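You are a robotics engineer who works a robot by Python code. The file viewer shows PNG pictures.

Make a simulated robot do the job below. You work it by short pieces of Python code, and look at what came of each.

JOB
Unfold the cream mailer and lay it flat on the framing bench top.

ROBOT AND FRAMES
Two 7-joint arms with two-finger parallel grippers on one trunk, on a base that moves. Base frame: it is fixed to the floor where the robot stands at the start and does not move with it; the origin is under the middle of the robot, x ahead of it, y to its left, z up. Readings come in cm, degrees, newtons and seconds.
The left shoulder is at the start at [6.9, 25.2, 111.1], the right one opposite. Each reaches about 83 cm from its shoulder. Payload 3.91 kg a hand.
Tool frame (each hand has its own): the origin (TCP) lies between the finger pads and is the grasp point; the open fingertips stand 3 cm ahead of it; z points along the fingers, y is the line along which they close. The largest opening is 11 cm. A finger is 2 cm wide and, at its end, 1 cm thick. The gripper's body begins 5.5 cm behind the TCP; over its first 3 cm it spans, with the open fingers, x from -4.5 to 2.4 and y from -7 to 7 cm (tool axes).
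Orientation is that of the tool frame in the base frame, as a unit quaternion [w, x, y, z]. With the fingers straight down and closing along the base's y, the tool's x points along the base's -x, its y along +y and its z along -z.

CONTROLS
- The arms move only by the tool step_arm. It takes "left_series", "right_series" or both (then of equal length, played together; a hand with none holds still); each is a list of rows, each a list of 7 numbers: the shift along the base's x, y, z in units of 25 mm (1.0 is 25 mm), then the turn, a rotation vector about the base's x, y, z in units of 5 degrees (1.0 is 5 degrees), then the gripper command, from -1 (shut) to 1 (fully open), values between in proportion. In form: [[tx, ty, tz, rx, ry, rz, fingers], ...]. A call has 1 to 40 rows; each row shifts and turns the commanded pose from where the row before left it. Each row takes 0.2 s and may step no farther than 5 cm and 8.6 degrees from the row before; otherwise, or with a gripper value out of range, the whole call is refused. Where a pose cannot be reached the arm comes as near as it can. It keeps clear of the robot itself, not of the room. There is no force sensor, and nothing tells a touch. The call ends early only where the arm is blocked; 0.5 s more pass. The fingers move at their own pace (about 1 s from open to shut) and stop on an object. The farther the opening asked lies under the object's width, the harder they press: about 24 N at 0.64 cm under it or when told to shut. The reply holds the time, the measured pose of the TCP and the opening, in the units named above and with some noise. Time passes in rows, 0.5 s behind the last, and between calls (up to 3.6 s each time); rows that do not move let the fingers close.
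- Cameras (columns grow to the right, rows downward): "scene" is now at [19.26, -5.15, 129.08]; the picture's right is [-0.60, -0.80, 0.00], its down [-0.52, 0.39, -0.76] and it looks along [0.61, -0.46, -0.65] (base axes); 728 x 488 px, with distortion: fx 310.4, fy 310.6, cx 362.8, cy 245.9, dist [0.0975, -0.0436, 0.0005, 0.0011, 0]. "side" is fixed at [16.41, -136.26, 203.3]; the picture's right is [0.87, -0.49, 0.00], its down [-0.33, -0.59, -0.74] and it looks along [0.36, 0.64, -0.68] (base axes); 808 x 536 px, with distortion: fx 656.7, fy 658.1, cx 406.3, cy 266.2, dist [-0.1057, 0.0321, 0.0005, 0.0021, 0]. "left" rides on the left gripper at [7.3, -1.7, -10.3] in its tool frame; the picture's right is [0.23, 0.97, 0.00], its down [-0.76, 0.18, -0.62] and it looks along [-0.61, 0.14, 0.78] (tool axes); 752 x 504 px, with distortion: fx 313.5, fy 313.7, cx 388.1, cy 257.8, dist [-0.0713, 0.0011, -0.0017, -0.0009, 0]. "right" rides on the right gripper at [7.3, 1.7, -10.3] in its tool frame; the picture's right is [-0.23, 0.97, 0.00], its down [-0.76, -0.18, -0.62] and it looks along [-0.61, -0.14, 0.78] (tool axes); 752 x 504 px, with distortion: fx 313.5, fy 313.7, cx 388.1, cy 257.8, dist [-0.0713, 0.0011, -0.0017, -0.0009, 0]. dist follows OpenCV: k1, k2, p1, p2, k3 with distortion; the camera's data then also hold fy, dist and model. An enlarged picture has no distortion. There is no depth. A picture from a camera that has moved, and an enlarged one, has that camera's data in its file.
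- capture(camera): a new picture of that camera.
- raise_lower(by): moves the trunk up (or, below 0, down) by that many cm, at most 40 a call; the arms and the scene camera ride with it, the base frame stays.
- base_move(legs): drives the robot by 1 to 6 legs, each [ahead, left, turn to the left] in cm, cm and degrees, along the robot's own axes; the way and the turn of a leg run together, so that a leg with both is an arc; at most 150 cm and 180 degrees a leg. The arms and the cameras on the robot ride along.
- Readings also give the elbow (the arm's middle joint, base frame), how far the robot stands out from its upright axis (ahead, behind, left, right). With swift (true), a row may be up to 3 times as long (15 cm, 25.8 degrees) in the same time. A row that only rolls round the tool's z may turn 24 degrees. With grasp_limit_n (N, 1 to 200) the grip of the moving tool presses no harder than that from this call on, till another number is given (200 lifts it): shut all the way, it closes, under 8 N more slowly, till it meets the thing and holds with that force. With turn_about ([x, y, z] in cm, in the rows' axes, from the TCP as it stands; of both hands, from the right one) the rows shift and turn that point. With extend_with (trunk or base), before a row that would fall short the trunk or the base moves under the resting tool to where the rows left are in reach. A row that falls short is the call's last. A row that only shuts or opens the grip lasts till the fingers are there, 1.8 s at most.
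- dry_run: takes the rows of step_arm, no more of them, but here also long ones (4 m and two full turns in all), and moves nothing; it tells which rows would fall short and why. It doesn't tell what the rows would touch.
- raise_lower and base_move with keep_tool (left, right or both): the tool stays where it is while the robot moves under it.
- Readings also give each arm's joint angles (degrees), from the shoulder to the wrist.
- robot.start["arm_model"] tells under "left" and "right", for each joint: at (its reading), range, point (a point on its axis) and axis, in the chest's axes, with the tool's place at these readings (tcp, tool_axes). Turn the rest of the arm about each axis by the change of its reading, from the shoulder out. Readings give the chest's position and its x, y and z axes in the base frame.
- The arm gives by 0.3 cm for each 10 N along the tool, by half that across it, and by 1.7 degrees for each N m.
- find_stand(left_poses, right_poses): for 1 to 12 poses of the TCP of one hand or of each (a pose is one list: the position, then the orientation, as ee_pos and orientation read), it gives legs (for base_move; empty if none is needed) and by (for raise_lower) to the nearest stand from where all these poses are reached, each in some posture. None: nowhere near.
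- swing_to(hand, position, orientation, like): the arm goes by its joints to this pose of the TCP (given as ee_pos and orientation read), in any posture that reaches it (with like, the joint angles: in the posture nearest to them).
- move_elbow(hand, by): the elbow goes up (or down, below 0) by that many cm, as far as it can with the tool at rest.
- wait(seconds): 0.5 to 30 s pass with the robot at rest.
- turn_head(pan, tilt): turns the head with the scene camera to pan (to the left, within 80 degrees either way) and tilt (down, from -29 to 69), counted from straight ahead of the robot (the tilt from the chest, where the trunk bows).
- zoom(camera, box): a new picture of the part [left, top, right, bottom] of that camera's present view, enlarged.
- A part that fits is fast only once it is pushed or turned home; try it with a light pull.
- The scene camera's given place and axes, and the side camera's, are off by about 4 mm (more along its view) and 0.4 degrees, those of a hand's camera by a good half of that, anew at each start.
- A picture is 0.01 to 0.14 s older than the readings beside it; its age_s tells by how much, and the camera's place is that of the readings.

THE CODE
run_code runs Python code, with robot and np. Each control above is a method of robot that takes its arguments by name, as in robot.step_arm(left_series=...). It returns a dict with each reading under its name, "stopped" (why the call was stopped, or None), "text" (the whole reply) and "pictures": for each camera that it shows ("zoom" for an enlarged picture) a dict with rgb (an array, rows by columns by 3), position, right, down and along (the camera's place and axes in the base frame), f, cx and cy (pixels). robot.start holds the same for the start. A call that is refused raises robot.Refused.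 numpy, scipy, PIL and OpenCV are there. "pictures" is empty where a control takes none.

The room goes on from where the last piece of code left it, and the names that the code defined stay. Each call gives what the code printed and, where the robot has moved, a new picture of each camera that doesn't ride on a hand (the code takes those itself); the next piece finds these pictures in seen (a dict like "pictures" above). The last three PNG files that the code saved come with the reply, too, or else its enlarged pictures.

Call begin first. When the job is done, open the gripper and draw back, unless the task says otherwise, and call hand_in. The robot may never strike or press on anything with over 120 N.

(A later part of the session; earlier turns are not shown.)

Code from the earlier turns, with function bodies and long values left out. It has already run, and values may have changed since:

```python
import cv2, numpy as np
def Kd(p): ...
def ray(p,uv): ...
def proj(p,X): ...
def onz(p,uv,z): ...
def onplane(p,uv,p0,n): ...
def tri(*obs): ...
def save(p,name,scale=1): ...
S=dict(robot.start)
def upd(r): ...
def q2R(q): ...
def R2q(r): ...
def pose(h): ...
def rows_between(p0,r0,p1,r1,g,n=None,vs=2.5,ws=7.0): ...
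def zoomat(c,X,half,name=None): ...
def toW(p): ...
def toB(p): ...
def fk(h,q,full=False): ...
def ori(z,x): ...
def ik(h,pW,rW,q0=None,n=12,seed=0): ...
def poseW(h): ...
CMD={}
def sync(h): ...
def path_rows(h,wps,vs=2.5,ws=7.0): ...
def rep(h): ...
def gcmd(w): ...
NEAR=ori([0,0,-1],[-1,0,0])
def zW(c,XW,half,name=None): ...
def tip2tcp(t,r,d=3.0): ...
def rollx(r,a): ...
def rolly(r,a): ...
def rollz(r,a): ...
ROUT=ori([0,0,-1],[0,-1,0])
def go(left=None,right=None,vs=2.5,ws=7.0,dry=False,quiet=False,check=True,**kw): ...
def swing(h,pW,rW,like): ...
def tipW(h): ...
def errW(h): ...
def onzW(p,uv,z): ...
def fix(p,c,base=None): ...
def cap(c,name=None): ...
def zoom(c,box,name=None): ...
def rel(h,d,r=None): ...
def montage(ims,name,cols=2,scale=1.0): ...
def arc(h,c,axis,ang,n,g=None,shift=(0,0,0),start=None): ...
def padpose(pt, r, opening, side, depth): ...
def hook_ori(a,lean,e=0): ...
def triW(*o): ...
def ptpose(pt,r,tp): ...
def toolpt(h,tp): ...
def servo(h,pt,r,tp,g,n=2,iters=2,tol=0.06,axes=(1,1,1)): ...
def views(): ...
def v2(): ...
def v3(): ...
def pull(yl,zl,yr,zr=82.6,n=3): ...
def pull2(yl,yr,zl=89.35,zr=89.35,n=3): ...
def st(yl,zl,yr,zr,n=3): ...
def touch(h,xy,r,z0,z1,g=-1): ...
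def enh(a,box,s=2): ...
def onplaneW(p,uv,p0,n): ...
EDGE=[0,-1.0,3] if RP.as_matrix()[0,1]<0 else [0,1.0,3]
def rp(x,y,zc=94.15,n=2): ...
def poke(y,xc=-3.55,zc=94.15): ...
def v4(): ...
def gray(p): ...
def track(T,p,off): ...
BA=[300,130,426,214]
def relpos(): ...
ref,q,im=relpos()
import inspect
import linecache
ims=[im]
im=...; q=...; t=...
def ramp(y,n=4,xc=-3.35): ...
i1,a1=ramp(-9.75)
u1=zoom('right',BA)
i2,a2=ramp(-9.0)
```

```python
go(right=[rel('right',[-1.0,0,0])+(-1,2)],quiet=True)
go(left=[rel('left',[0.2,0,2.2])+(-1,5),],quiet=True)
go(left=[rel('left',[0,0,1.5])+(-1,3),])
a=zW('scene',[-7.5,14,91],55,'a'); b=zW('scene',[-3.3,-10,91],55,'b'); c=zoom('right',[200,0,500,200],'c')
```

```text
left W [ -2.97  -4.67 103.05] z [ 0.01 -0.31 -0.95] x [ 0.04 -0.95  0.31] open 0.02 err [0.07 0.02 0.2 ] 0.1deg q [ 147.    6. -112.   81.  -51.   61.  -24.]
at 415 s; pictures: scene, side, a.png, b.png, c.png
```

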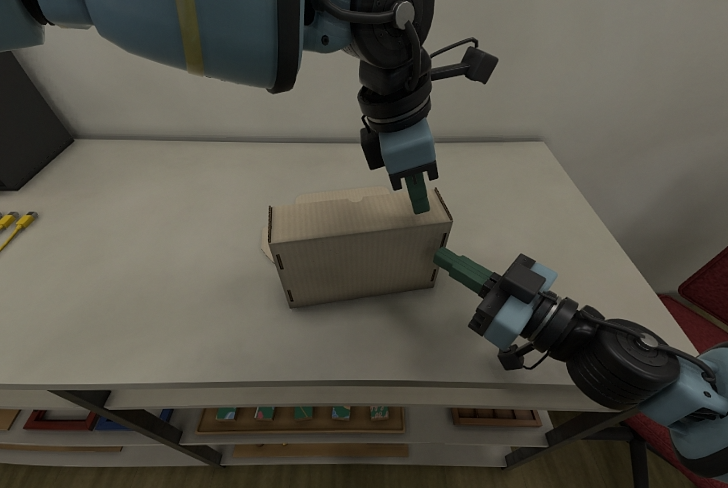

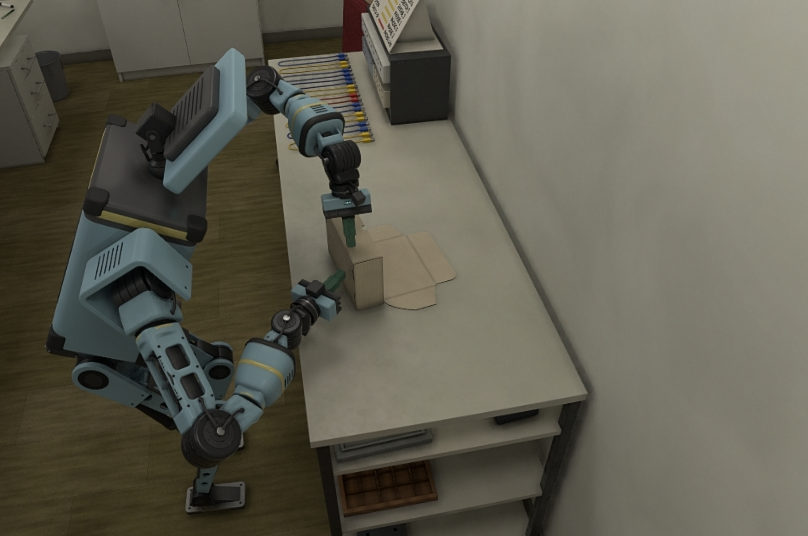

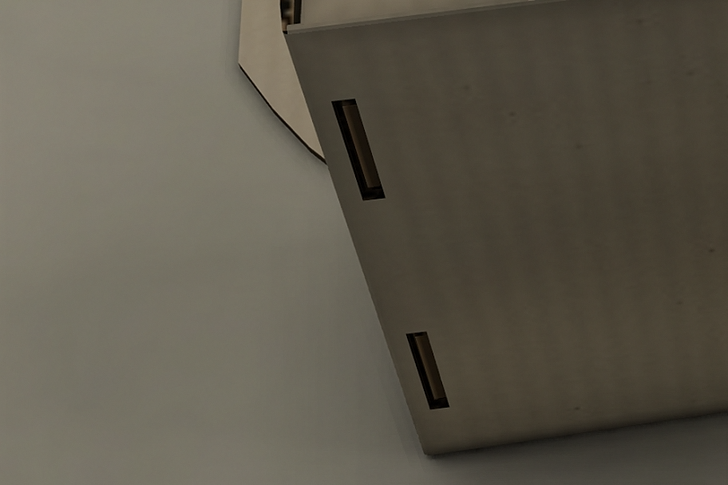

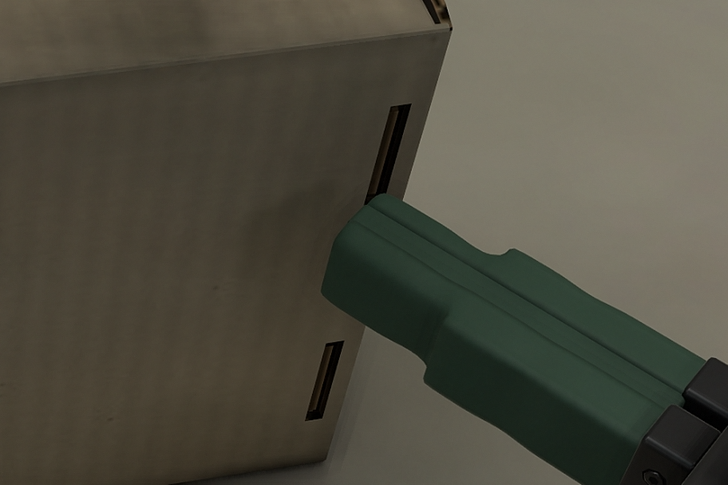

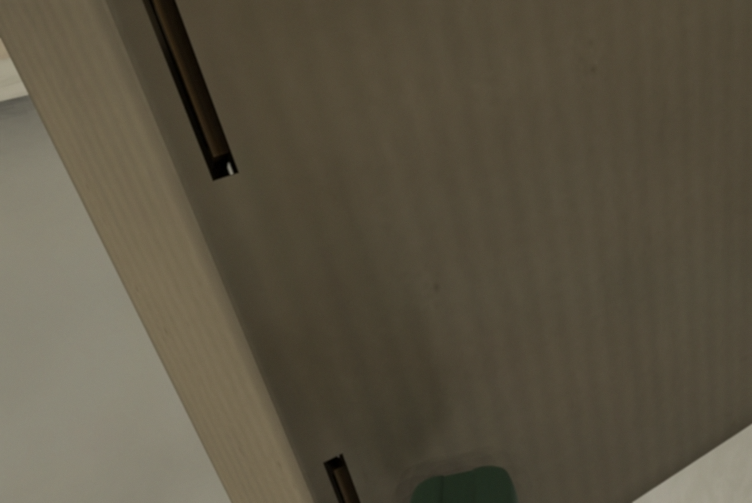

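```python
pL=onzW(a,(287,33),98.05); pR=onzW(b,(450,30),98.05)
pLb=onzW(a,(425,454),82.1); pRb=onzW(b,(325,460),82.1)
print(pL,pR,pLb,pRb)
for u,v in ((pL,pR),(pLb,pRb)):
    d=u-v; print(np.linalg.norm(d), np.degrees(np.arctan2(-d[0],d[1])))
t,q,im=relpos(); print(t-ref,q, toolpt('right',EDGE))
```

```text
[-7.57 14.06 98.05] [ -3.26 -10.41  98.05] [-7.56 14.12 82.1 ] [ -3.25 -10.46  82.1 ]
24.853417539895513 9.985021536639275
24.950353333097215 9.95026270990439
[-1.88 -0.18 -0.04] (0.95, 0.84) [-4.96 -8.98 94.09]
at 415 s; pictures: 1091_zoom.png, 1092_zoom.png
```

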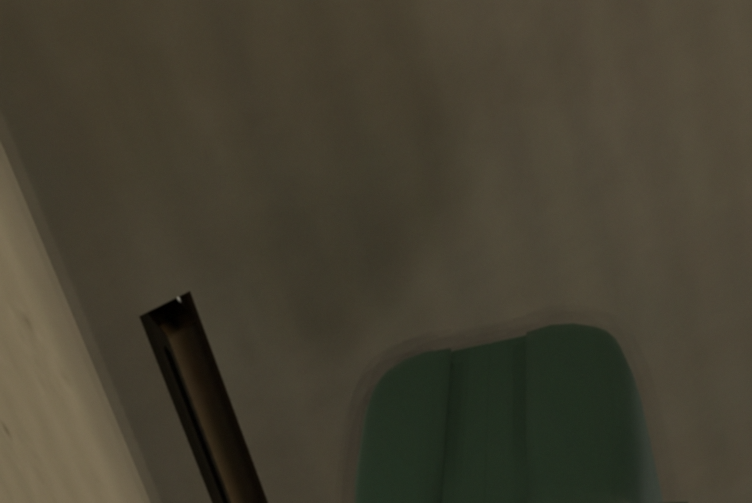

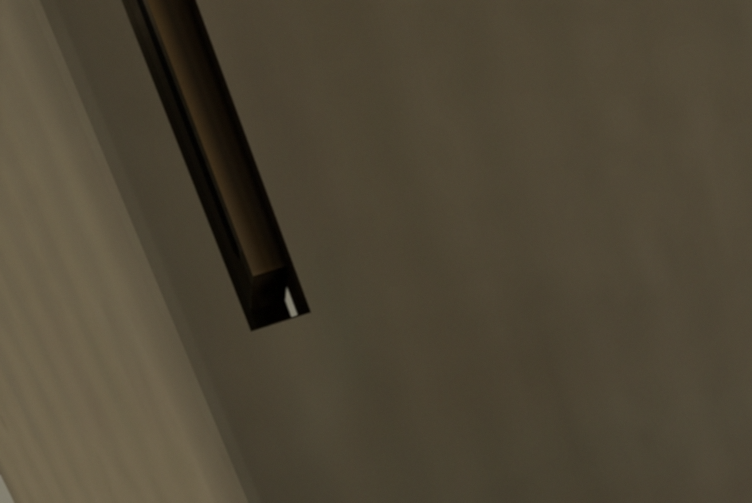

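```python
go(right=[rel('right',[-4,-5,1])+(-1,4),rel('right',[-6,-14,8])+(-1,6)],left=[rel('left',[0,2,6])+(-1,5)])
yaw=10.0
nb=np.array([np.cos(np.radians(yaw)),np.sin(np.radians(yaw)),0]); lb=np.array([-nb[1],nb[0],0])
cu=np.array([-5.41,1.83,90.05])
tipG=cu+4.8*nb+12.08*lb+np.array([0,0,1.33])
RG=rollz(rolly(NEAR,50),yaw)
print(tipG,tip2tcp(tipG,RG),RG.as_matrix())
print({k:v for k,v in S.items() if k not in('pictures','text')})
```

```text
left W [ -3.12  -2.56 108.74] z [ 0.02 -0.31 -0.95] x [ 0.04 -0.95  0.31] open 0.02 err [-0.08  0.14 -0.11] 0.2deg q [ 152.    9. -110.   80.  -47.   68.  -27.]
right W [-13.63 -24.52 102.27] z [0.67 0.74 0.  ] x [-0.  0. -1.] open 0.0 err [ 0.68 -0.23  0.21] 0.1deg q [-14.  71.  29. 140. -30.   9. 100.]
[-2.78 14.56 91.38] [-0.52 14.96 93.31] [[-0.63 -0.17 -0.75]
 [-0.11  0.98 -0.13]
 [ 0.77  0.   -0.64]]
{'stopped': None, 't': 417.7, 'left_ee_pos': [64.65, -21.58, 108.74], 'left_orientation': [-0.123, -0.601, 0.784, -0.096], 'left_opening': 0.02, 'left_joint angles': [152.4, 9.4, -110.2, 80.3, -47.1, 67.5, -26.7], 'left_elbow': [58.57, 13.92, 128.61], 'right_ee_pos': [47.96, -39.31, 102.27], 'right_orientation': [0.683, -0.183, 0.683, 0.184], 'right_opening': 0.0, 'right_joint angles': [-13.5, 71.1, 29.4, 140.4, -29.8, 8.7, 100.0], 'right_elbow': [1.62, -57.57, 102.41], 'trunk travel left (down, up)': [-37.6, 13.8], 'robot x, y, heading': [16.82, -1.99, -17.5], 'stands out': [57.3, 30.0, 35.2, 64.9], 'chest position': [21.52, -3.66, 111.94], 'chest axes': [[0.834, -0.2633, -0.4848], [0.3011, 0.9536, 0.0], [0.4624, -0.146, 0.8746]], 'head pan, tilt': [0.1, 48.1], 'arm_model': {'left': {'at': [132.92, 8.93, -79.2, 93.85, -75.09, 101.65, -92.14], 'range': [[-66.0, 170.0], [-23.0, 147.0], [-147.0, 147.0], [2.0, 144.0], [-164.0, 164.0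], [-115.0, 115.0], [-172.0, 172.0]], 'point': [[2.0, 18.2, 0.0], [2.0, 25.2, 0.0], [9.22, 26.75, 6.72], [26.03, 27.45, 23.11], [27.55, 18.1, 27.1], [26.2, -2.34, 31.18], [28.87, -2.34, 26.36]], 'axis': [[0.0, -1.0, 0.0], [-0.681, 0.0, 0.7323], [-0.7234, -0.1552, -0.6728], [0.6903, -0.1852, -0.6995], [0.0646, 0.9786, -0.1953], [0.8741, 0.039, 0.4843], [-0.4846, 0.0003, 0.8747]], 'slides': [False, False, False, False, False, False, False], 'tcp': [35.41, -2.35, 14.56], 'tool_axes': [[-0.8747, -0.0017, -0.4846], [-0.0013, 1.0, -0.0011], [0.4846, -0.0003, -0.8747]]}, 'right': {'at': [39.44, 108.98, 16.4, 128.2, 121.75, -98.33, 41.58], 'range': [[-66.0, 170.0], [-23.0, 147.0], [-147.0, 147.0], [2.0, 144.0], [-164.0, 164.0], [-115.0, 115.0], [-172.0, 172.0]], 'point': [[2.0, -18.2, 0.0], [2.0, -25.2, 0.0], [-0.06, -34.64, 2.51], [-3.16, -56.4, 10.81], [3.08, -52.0, 17.68], [15.12, -38.27, 27.83], [17.79, -38.27, 23.02]], 'axis': [[0.0, -1.0, 0.0], [-0.7723, 0.0, -0.6353], [-0.2066, -0.9456, 0.2511], [-0.7944, 0.312, 0.5211], [0.5766, 0.657, 0.4857], [0.5804, -0.7478, 0.3225], [0.4855, -0.0003, -0.8742]], 'slides': [False, False, False, False, False, False, False], 'tcp': [24.35, -38.28, 11.22], 'tool_axes': [[-0.8742, -0.0004, -0.4855], [-0.0002, 1.0, -0.0004], [0.4855, -0.0003, -0.8742]]}}, "left joints allow a turn about the tool's z of": [150.0, -220.0], 'right hand out of reach, approached as far as the arm can': 'row 18 (row 18: joint 2 at its end (1 is at the shoulder); short by 1.0 cm and 1.0 degrees)', "right joints allow a turn about the tool's z of": [160.0, -320.0]}
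at 418 s; pictures: scene, side
```

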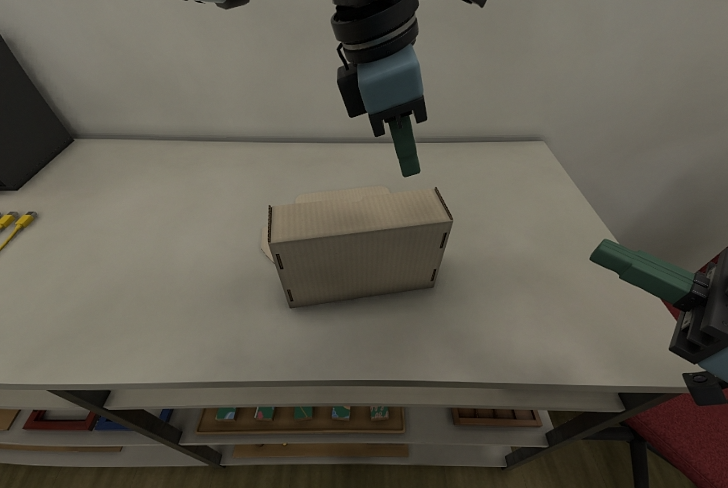

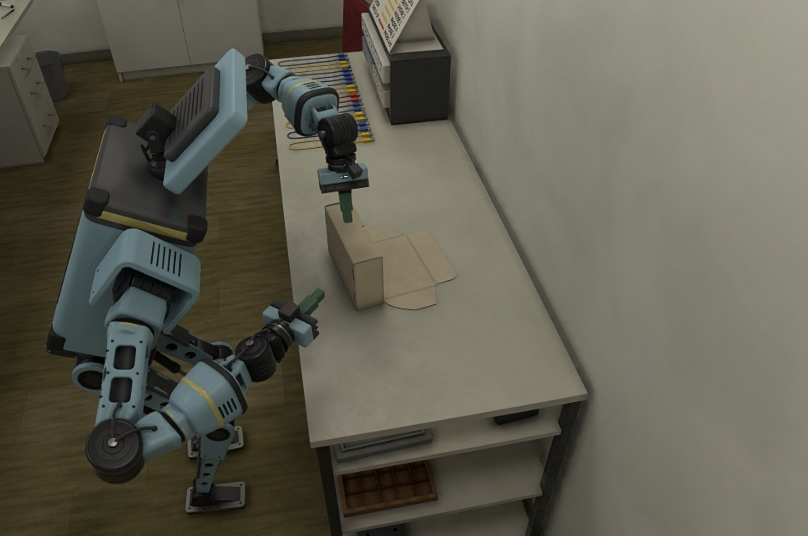

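```python
r=upd(robot.base_move(legs=[[7,0,0]])); sync('left'); sync('right'); print(r['stopped'],S['robot x, y, heading'], toW([S['robot x, y, heading'][0],S['robot x, y, heading'][1],0]))
pre=tip2tcp(tipG+6.5*nb+np.array([0,0,2.5]),RG)
print(pre)
go(left=[([3,15,106],rollz(NEAR,yaw),gcmd(4.0),None),(pre+[0,0,5],RG,gcmd(4.0),None),(pre,RG,gcmd(4.0),None)],dry=True)
for s in ik('left',pre,RG): print(np.round(s[0]),round(s[1]),s[2])
```

```text
None [23.42, -4.31, -17.5] [-47.65   1.36   0.  ]
[ 5.88 16.09 95.81]
23 rows every row is in reach
[ 128.    9. -126.   43.  152. -115.   39.] 0 [ -7.8   29.78 114.63]
[ 128.    9. -126.   43.  -28.  115. -141.] 0 [ -7.8   29.76 114.64]
at 419 s; pictures: scene, side
```

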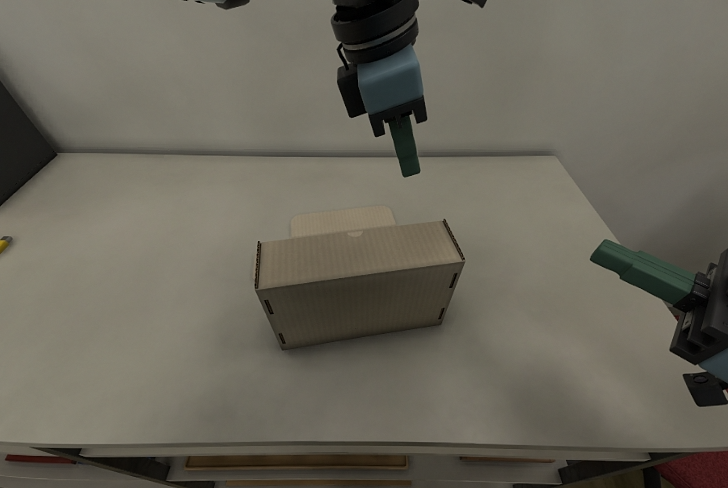

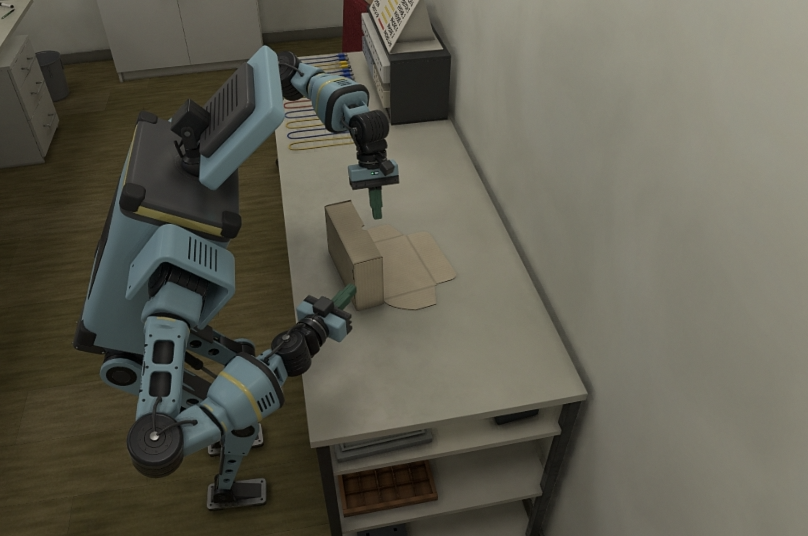

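```python
RG=rollz(rolly(NEAR,45),yaw)
pre=tip2tcp(tipG+5.5*nb+np.array([0,0,2.0]),RG)
go(left=[([4,14,107],rollz(NEAR,yaw),gcmd(4.0),None),(pre+[0.5,0,6],RG,gcmd(4.0),None),(pre,RG,gcmd(4.0),None)])
cap('left','l')
```

```text
left W [ 4.78 15.97 95.5 ] z [-0.7  -0.12 -0.71] x [-0.7  -0.12  0.71] open 4.01 err [ 0.05  0.09 -0.  ] 0.1deg q [ 126.   16. -114.   55.  -39.  110. -133.]
at 424 s; pictures: scene, side, l.png
```

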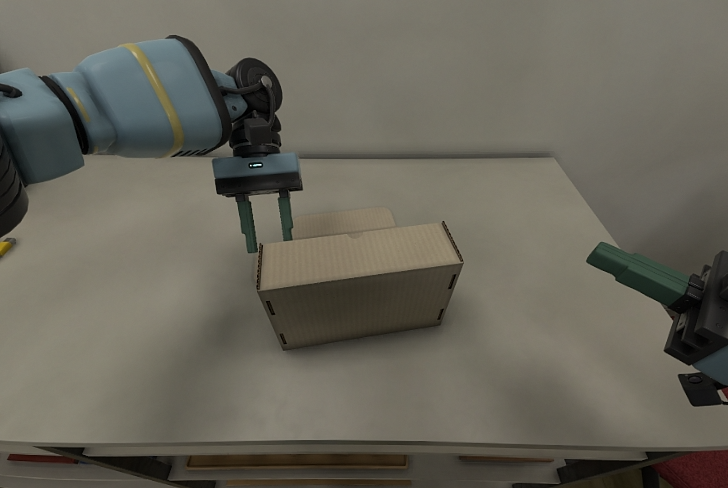

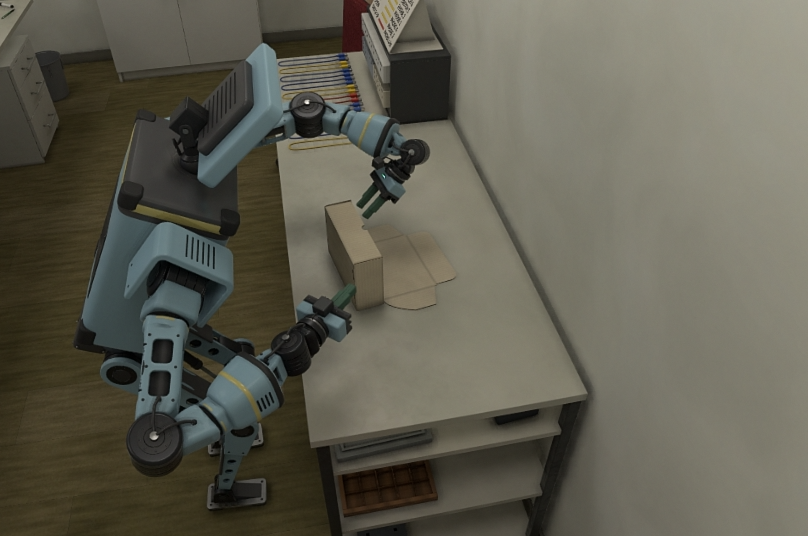

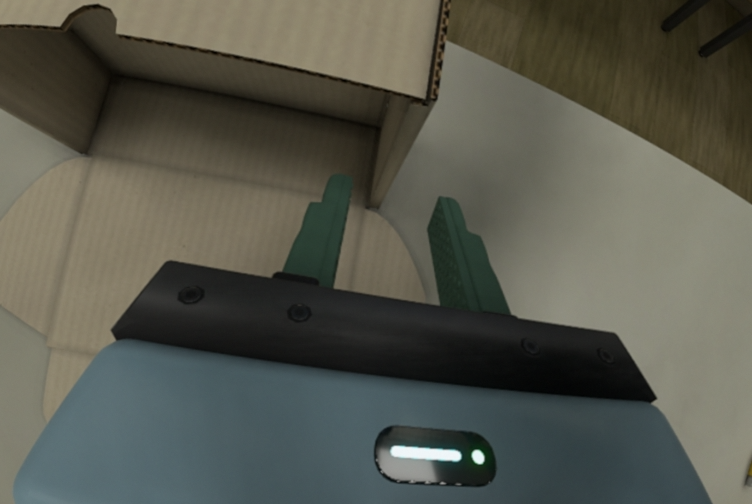

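```python
p=cap('left')
e1=onzW(p,(376,208),82.4); print(e1,(e1-cu)@lb,(e1-cu)@nb)
e2=onzW(p,(430,102),98.1); print(e2,(e2-cu)@lb,(e2-cu)@nb)
zoom('left',[340,60,480,230],'z')
```

```text
[-0.19 15.28 82.4 ] 12.342994569682274 7.479317249583893
[ 0.03 15.34 98.1 ] 12.365091956159818 7.702653355900911
at 424 s; pictures: z.png
```

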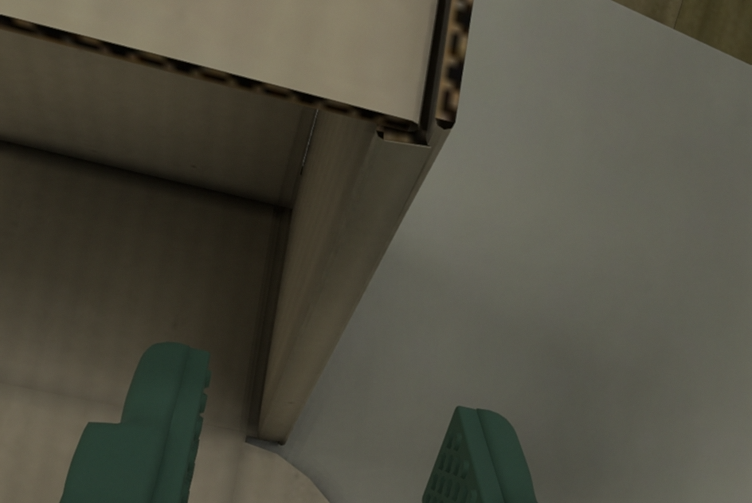

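```python
go(left=[(tip2tcp(tipG,RG),RG,gcmd(4.0),6)])
go(left=[(None,None,-1,1),(None,None,-1,2)])
go(left=[rel('left',[0,0,2.0])+(-1,4)])
# back bottom edge now
c=np.array([-5.41,1.83,84.0])
w=arc('left',c,lb,-88,18,g=-1,shift=[11.5,0,0])
go(left=w,dry=True); print(w[-1][0])
```

```text
left W [-0.69 14.98 93.65] z [-0.7  -0.12 -0.71] x [-0.7  -0.12  0.71] open 4.01 err [0.   0.06 0.15] 0.1deg q [ 127.   23. -113.   74.  -40.  100. -125.]
left W [-0.69 15.02 93.72] z [-0.7  -0.12 -0.71] x [-0.7  -0.12  0.71] open 0.91 err [0.   0.09 0.22] 0.1deg q [ 127.   23. -113.   75.  -40.   99. -125.]
left W [-0.74 15.01 95.6 ] z [-0.7  -0.12 -0.71] x [-0.7  -0.12  0.71] open 0.91 err [-0.05  0.08  0.1 ] 0.2deg q [ 130.   23. -113.   75.  -38.  100. -124.]
18 rows every row is in reach
[-7.09 11.77 91.32]
at 428 s; pictures: scene, side
```

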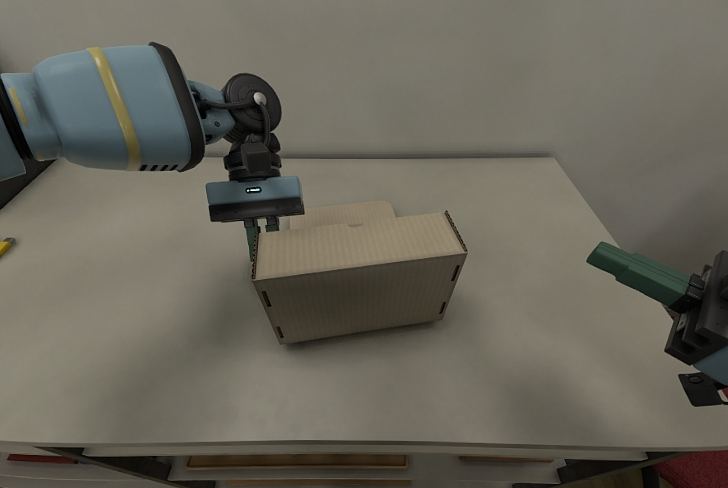

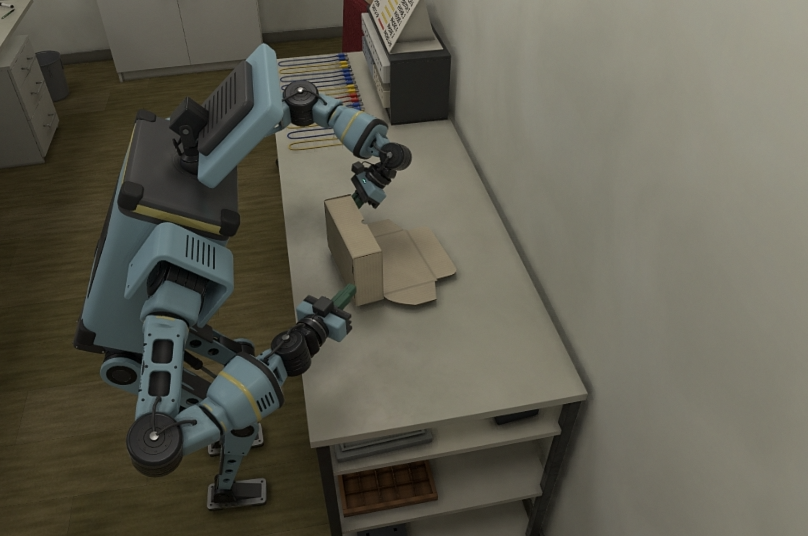

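```python
w=arc('left',c,lb,-89,20,g=-1,shift=[13.3,0.5,0])
go(left=w)
w=arc('left',[0,1,84],[0,0,1],-10,5,g=-1)
go(left=w)
```

```text
left W [-5.47 12.36 91.3 ] z [ 0.68  0.11 -0.72] x [-0.71 -0.12 -0.69] open 0.91 err [-0.05  0.11  0.18] 0.6deg q [ 143.   16. -126.  138. -130.   84.  -42.]
left W [-3.28 12.94 91.2 ] z [ 0.69 -0.   -0.72] x [-0.72 -0.   -0.69] open 0.91 err [ 0.1  -0.08  0.08] 0.2deg q [ 143.   23. -129.  137. -138.   76.  -52.]
at 434 s; pictures: scene, side
```

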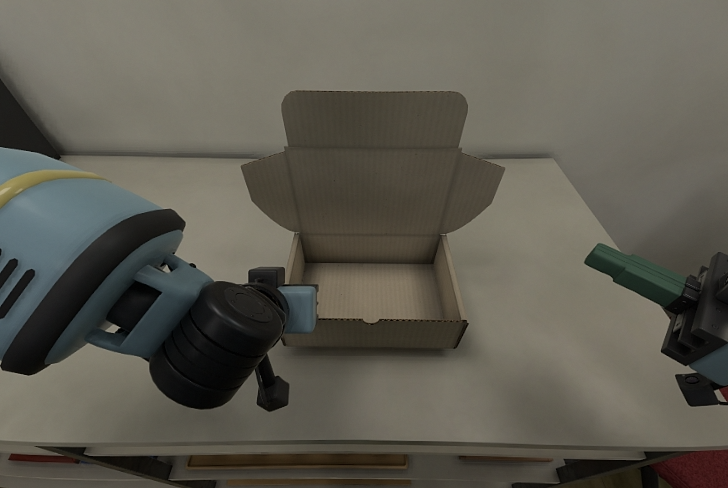

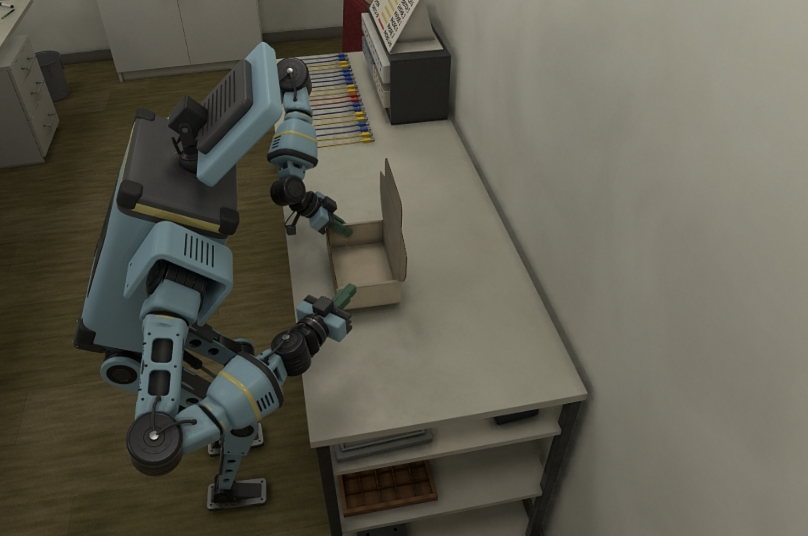

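```python
go(left=[rel('left',[0,0,-2.1])+(-1,5)])
go(left=[(None,None,gcmd(4.0),1),(None,None,gcmd(4.0),2)])
go(left=[rel('left',[-1.0,0,7])+(gcmd(4.0),5)])
go(left=[([-3,18,102],NEAR,gcmd(4.0),None)])
p=cap('scene'); 
a=zW('scene',[0,-11,88],70,'a'); b=zW('scene',[0,13,88],70,'b')
```

```text
left W [-3.28 13.21 89.12] z [ 0.69 -0.   -0.72] x [-0.72 -0.   -0.69] open 0.91 err [0.09 0.19 0.1 ] 0.3deg q [ 140.   22. -131.  136. -142.   76.  -51.]
left W [-3.28 13.2  89.12] z [ 0.69  0.   -0.72] x [-0.72  0.   -0.69] open 3.99 err [0.1  0.18 0.1 ] 0.2deg q [ 140.   22. -131.  136. -142.   77.  -51.]
left W [-4.3  13.03 96.06] z [ 0.69  0.   -0.72] x [-0.72 -0.   -0.69] open 3.99 err [0.08 0.01 0.04] 0.1deg q [ 148.   27. -121.  141. -128.   78.  -59.]
left W [ -2.94  18.15 102.09] z [ 0.   -0.01 -1.  ] x [-1.  0. -0.] open 3.99 err [0.06 0.15 0.09] 0.4deg q [ 149.   39. -108.  113.  -68.   82. -112.]
at 440 s; pictures: scene, side, a.png, b.png
```

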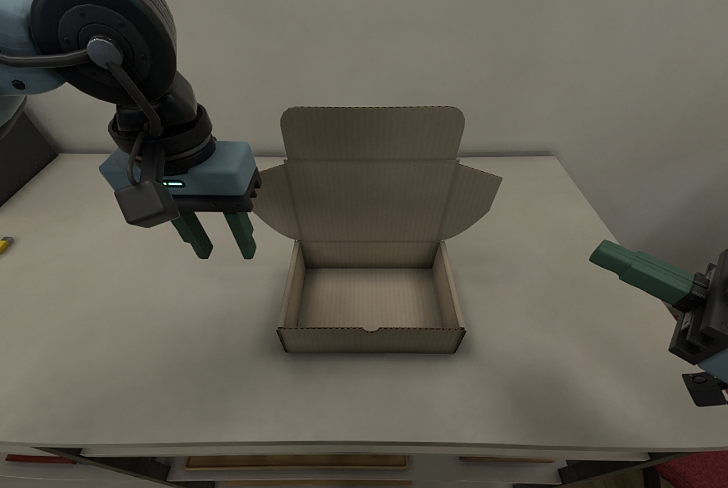

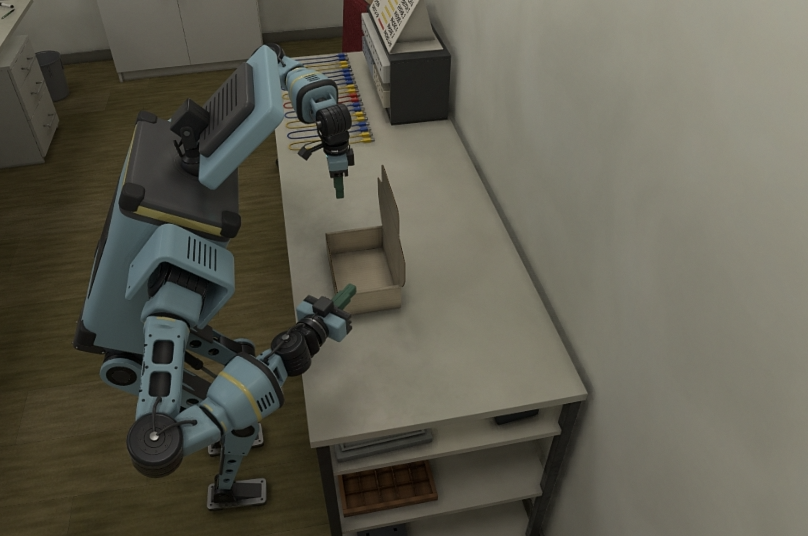

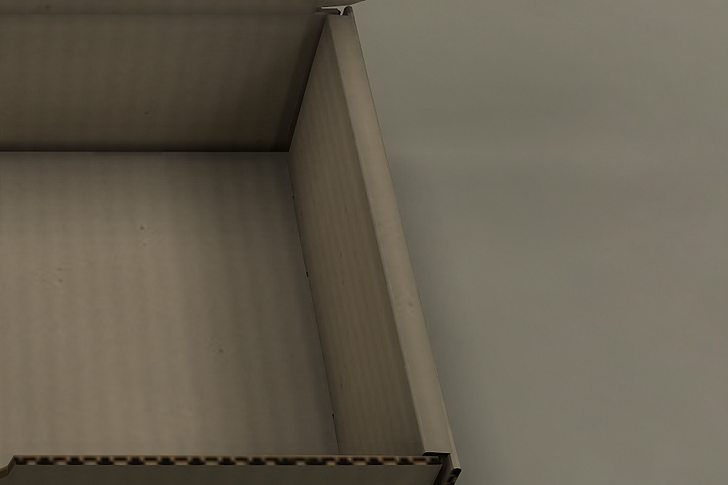

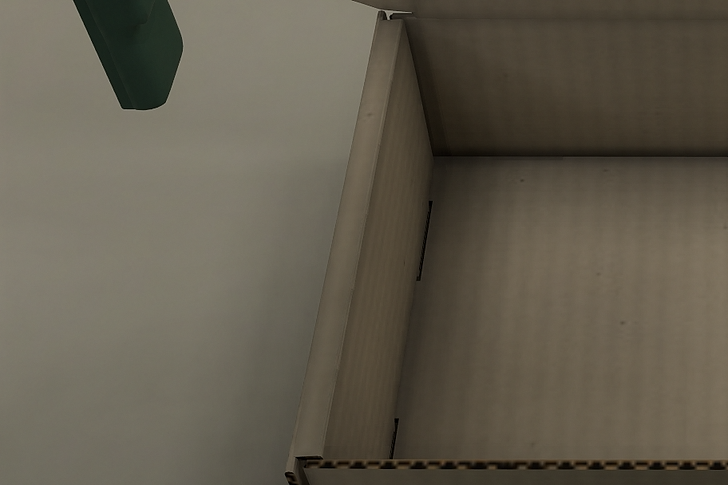

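```python
p=cap('scene')
cs=[onzW(p,uv,89.5) for uv in ((278,328),(466,330),(297,240),(444,241))]
print(cs)
RK=rollx(ROUT,-15)
print(RK.as_matrix().round(2))
for pos in ([-8.5,-8.5,89],[-8.5,-8.5,98]):
    print(pos)
    for s in ik('right',pos,RK,n=16): print('  ',np.round(s[0]),round(s[1]),s[2])
```

```text
[array([-7.83, 13.29, 89.5 ]), array([ -7.92, -11.58,  89.5 ]), array([ 8.15, 13.19, 89.5 ]), array([  8.06, -11.47,  89.5 ])]
[[ 0.   -1.    0.  ]
 [-0.97  0.   -0.26]
 [ 0.26  0.   -0.97]]
[-8.5, -8.5, 89]
   [ 128.   22. -106.  118.   93.  -90.    5.] 25 [ -9.06 -33.4  115.33]
   [ 161.    0. -141.  118.  -59.   50.  172.] 0 [-14.46 -21.75 131.59]
[-8.5, -8.5, 98]
   [ 138.   23. -100.  117.  105.  -95.    2.] 20 [-10.58 -34.02 121.07]
   [ 161.   14. -124.  117.  -60.   72.  172.] 0 [-15.21 -29.43 131.84]
at 440 s; pictures: none, as the robot has not moved
```

```python
go(right=[rel('right',[0,-12,5])+(-1,6)])
s=ik('right',[-9,-30,104],ROUT,q0=np.array([128,22,-106,118,93,-90,5.]))
print(s)
swing('right',[-9,-30,104],ROUT,s[0][0])
```

```text
right W [ -6.82 -36.55 107.23] z [0.67 0.74 0.  ] x [-0.  0. -1.] open 0.0 err [-0.15 -0.08  0.16] 0.0deg q [-23.  63.  57. 126. -27.  36. 109.]
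[(array([ 133.26,   69.72,  -82.75,  125.93,  106.49, -103.59,  -31.22]), np.float64(11.411581865547817), array([-26.82, -53.88, 114.96]))]
right W [ -9.02 -29.97 103.85] z [-0.  0. -1.] x [-0. -1. -0.] open 0.0 err [-0.02  0.03 -0.15] 0.1deg q [ 126.   70.  -76.  126.  105. -105.  -31.]
at 448 s; pictures: scene, side
```

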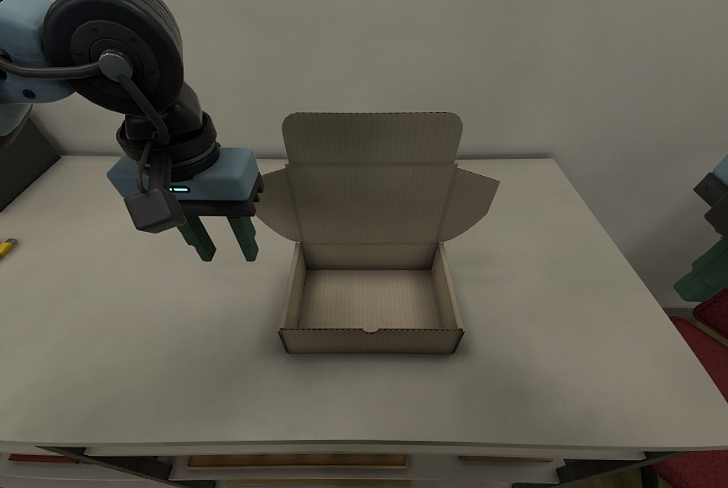

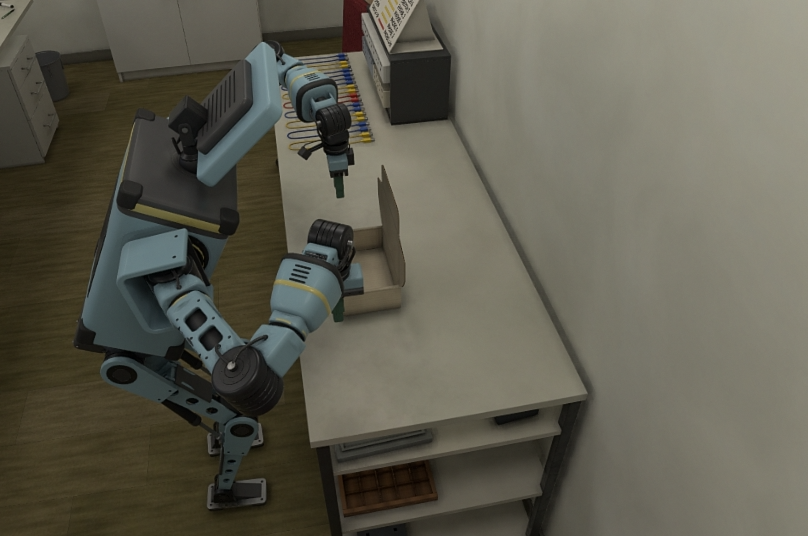

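```python
go(left=[(tip2tcp([-4.8,12.75,93],NEAR),NEAR,gcmd(4),None),(tip2tcp([-4.8,12.75,85.3],NEAR),NEAR,gcmd(4),6)])
go(left=[(None,None,-1,1),(None,None,-1,2)])
OP=3.0
BT=[1,-OP/2-1,3]; AT=[1,-OP/2,3]
go(right=[(ptpose([-7.0,-8.0,96],RK,AT),RK,gcmd(OP),None),(ptpose([-7.0,-8.0,92],RK,AT),RK,gcmd(OP),4)])
p=cap('right','r'); z=zW('right',[-7.6,-10.8,89.5],63,'z')
```

```text
left W [-4.82 12.89 88.36] z [ 0. -0. -1.] x [-1.  0. -0.] open 3.99 err [-0.02  0.14  0.06] 0.4deg q [ 136.   29. -117.  116.  -84.   67.  -98.]
left W [-4.83 12.9  88.35] z [ 0. -0. -1.] x [-1.  0. -0.] open 0.91 err [-0.03  0.15  0.05] 0.3deg q [ 136.   29. -117.  116.  -84.   67.  -98.]
right W [-8.49 -6.24 94.59] z [ 0.   -0.26 -0.97] x [-0.   -0.97  0.26] open 3.01 err [ 0.01  0.01 -0.05] 0.3deg q [124.  19. -99. 114.  95. -96.   5.]
at 455 s; pictures: scene, side, r.png, z.png
```

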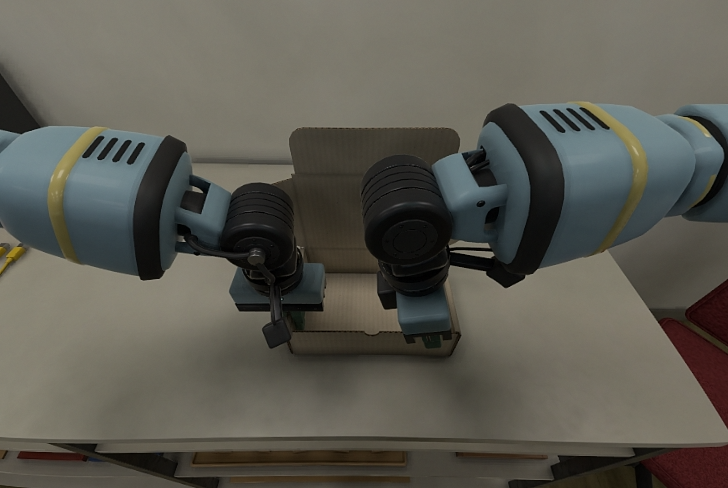

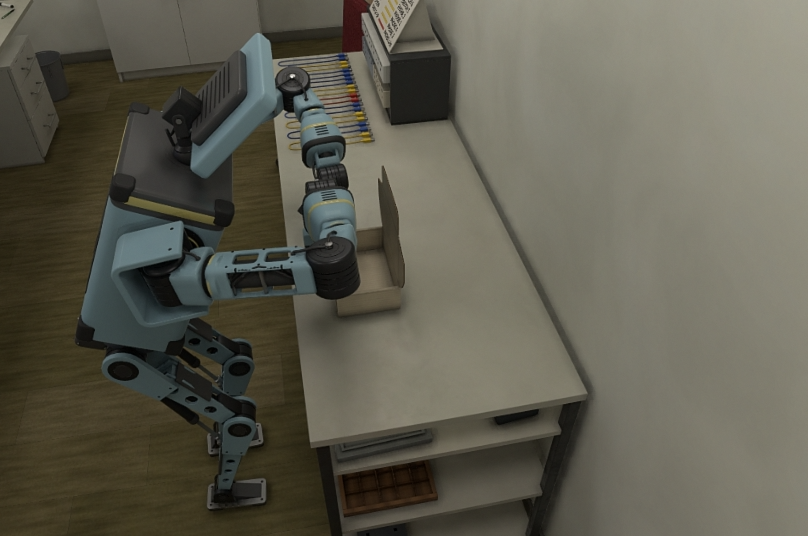

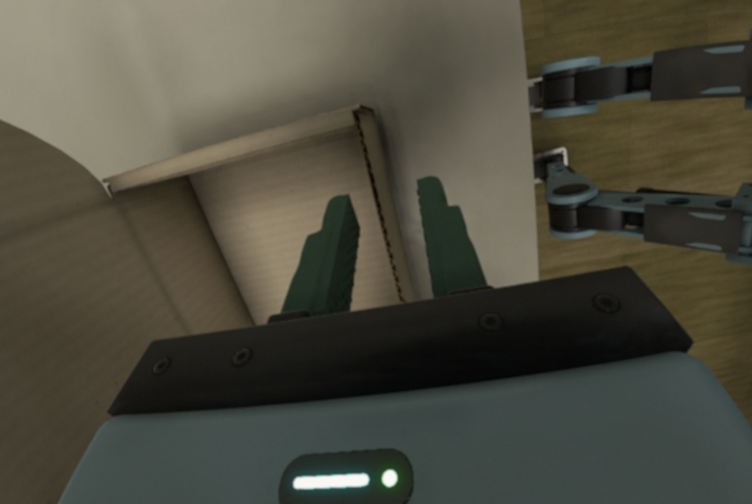

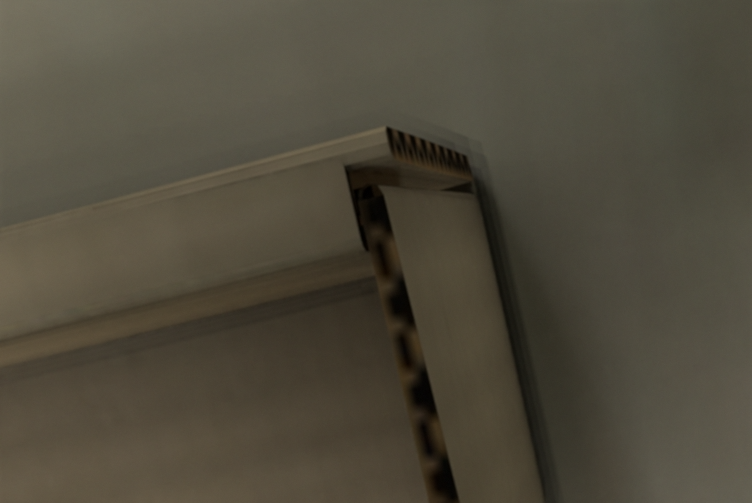

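```python
p=cap('right'); z=zW('right',[-7.6,-10.8,89.5],63)
for uv in ((346,166),(364,246),(386,127),(430,495)): print(uv,onzW(z,uv,89.5))
for uv in ((0,335),(0,235)): print(uv,onzW(z,uv,89.5))
go(right=[(ptpose([-6.7,-8.5,92],RK,AT),RK,gcmd(OP),2),(ptpose([-6.7,-8.5,88],RK,AT),RK,gcmd(OP),4)],quiet=True)
go(right=[(ptpose([-8.25,-8.5,88],RK,AT),RK,gcmd(OP),5)])
print(toolpt('right',AT)); rep('left')
p=cap('right','r'); z=zW('right',[-7.6,-10.5,89.5],63,'z')
```

```text
(346, 166) [ -7.49 -11.6   89.5 ]
(364, 246) [ -7.47 -10.95  89.5 ]
(386, 127) [ -7.91 -11.82  89.5 ]
(430, 495) [-7.51 -8.75 89.5 ]
(0, 335) [ -4.   -10.98  89.5 ]
(0, 235) [ -4.29 -11.77  89.5 ]
right W [-9.83 -6.68 90.65] z [ 0.   -0.26 -0.97] x [-0.01 -0.97  0.26] open 3.05 err [-0.08  0.08  0.01] 0.4deg q [ 120.   20. -102.  117.   89.  -94.    7.]
[-8.32 -8.43 88.02]
left W [-4.81 12.72 88.28] z [ 0. -0. -1.] x [-1.    0.01 -0.  ] open 0.91 err [-0.01 -0.03 -0.02] 0.9deg q [ 129.   29. -116.  114.  -88.   67.  -99.]
at 457 s; pictures: scene, side, r.png, z.png
```

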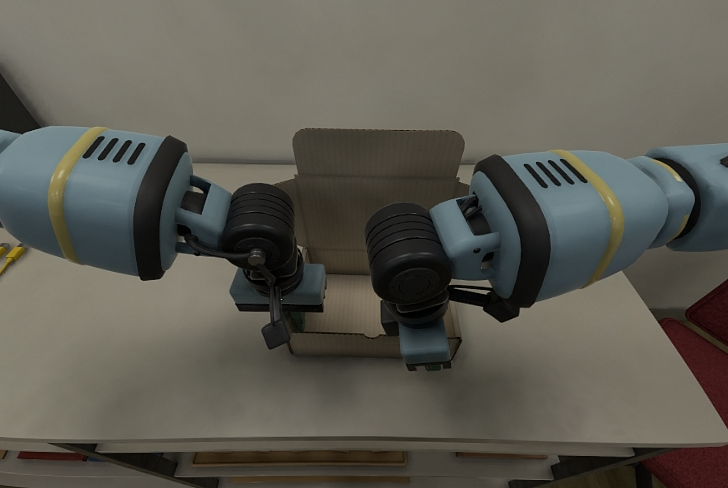

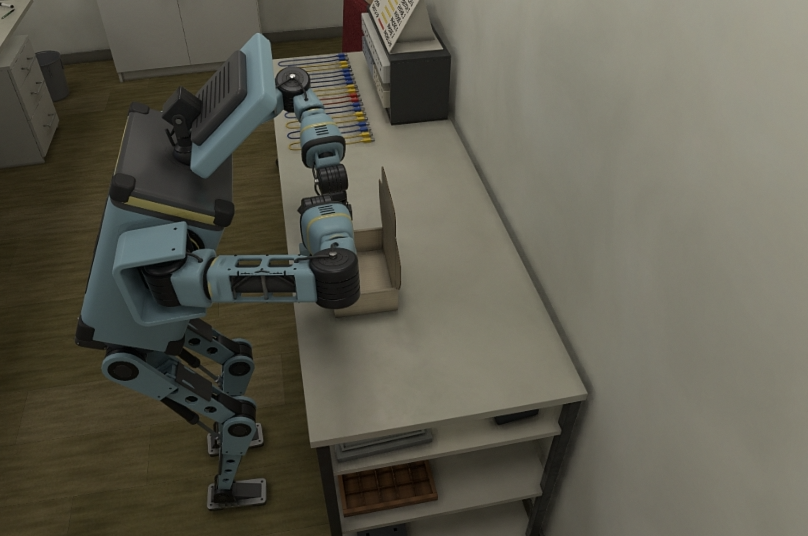

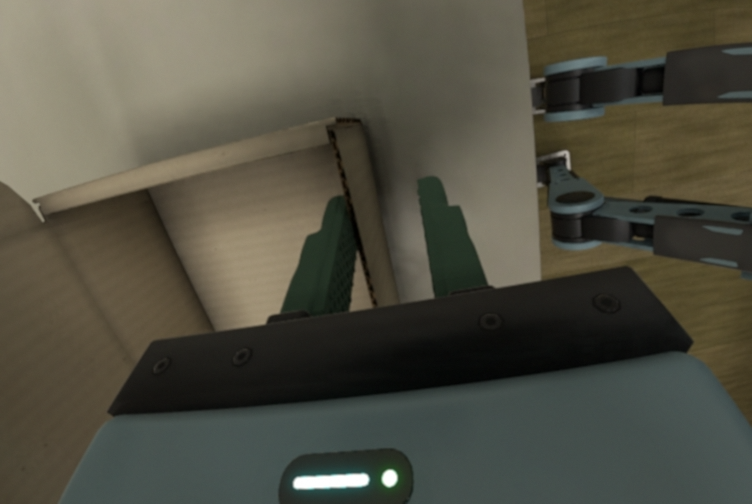

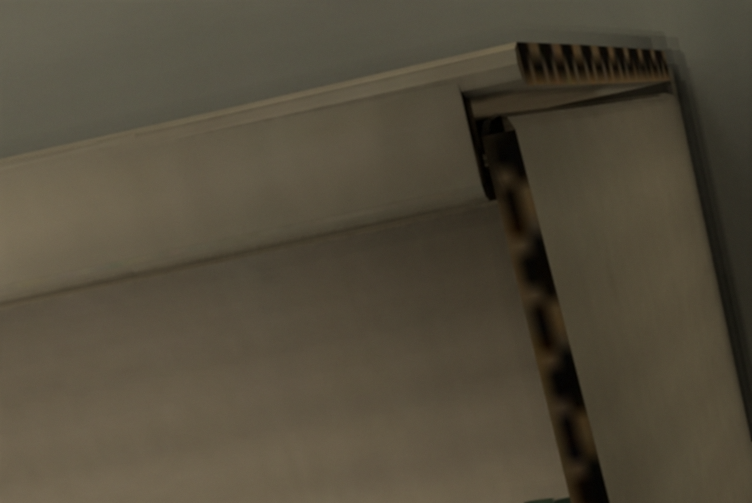

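```python
go(right=[(ptpose([-7.0,-8.5,88],RK,AT),RK,gcmd(OP),3)],quiet=True)
go(left=[(None,None,gcmd(4),1),(None,None,gcmd(4),1),rel('left',[0,0,7])+(gcmd(4),4)],quiet=True)
LP=rollx(NEAR,-10)
go(left=[(tip2tcp([-4.3,9.0,92.5],LP),LP,-1,4),(None,None,-1,1),(tip2tcp([-4.3,8.5,83.2],LP),LP,-1,6)])
go(left=[(tip2tcp([-4.3,8.4,81.2],LP),LP,-1,5)])
for x in (-7.5,-7.8,-8.1,-8.4,-8.7):
    go(right=[(ptpose([x,-8.5,88],RK,AT),RK,gcmd(OP),2)],quiet=True)
    print(x,toolpt('right',AT),S['right_opening'],errW('right'))
p=cap('right','r'); z=zW('right',[-7.6,-10.5,89.5],63,'z')
```

```text
left W [-4.2   9.25 86.17] z [ 0.   -0.17 -0.98] x [-1. -0. -0.] open 0.0 err [0.1  0.23 0.02] 0.1deg q [ 125.   29. -113.  113.  -90.   59.  -98.]
left W [-4.22  9.13 85.27] z [ 0.   -0.17 -0.99] x [-1. -0. -0.] open 0.0 err [0.08 0.21 1.12] 0.3deg q [ 124.   28. -115.  112.  -91.   58.  -98.]
-7.5 [-7.52 -8.54 88.08] 3.01 [-0.02 -0.03  0.07]
-7.8 [-7.75 -8.46 87.91] 3.05 [ 0.03  0.05 -0.1 ]
-8.1 [-8.11 -8.51 87.99] 3.05 [-0.02 -0.   -0.02]
-8.4 [-8.36 -8.49 88.  ] 3.06 [ 0.03  0.02 -0.01]
-8.7 [-8.59 -8.51 87.98] 3.1 [ 0.1  -0.   -0.03]
at 469 s; pictures: scene, side, r.png, z.png
```

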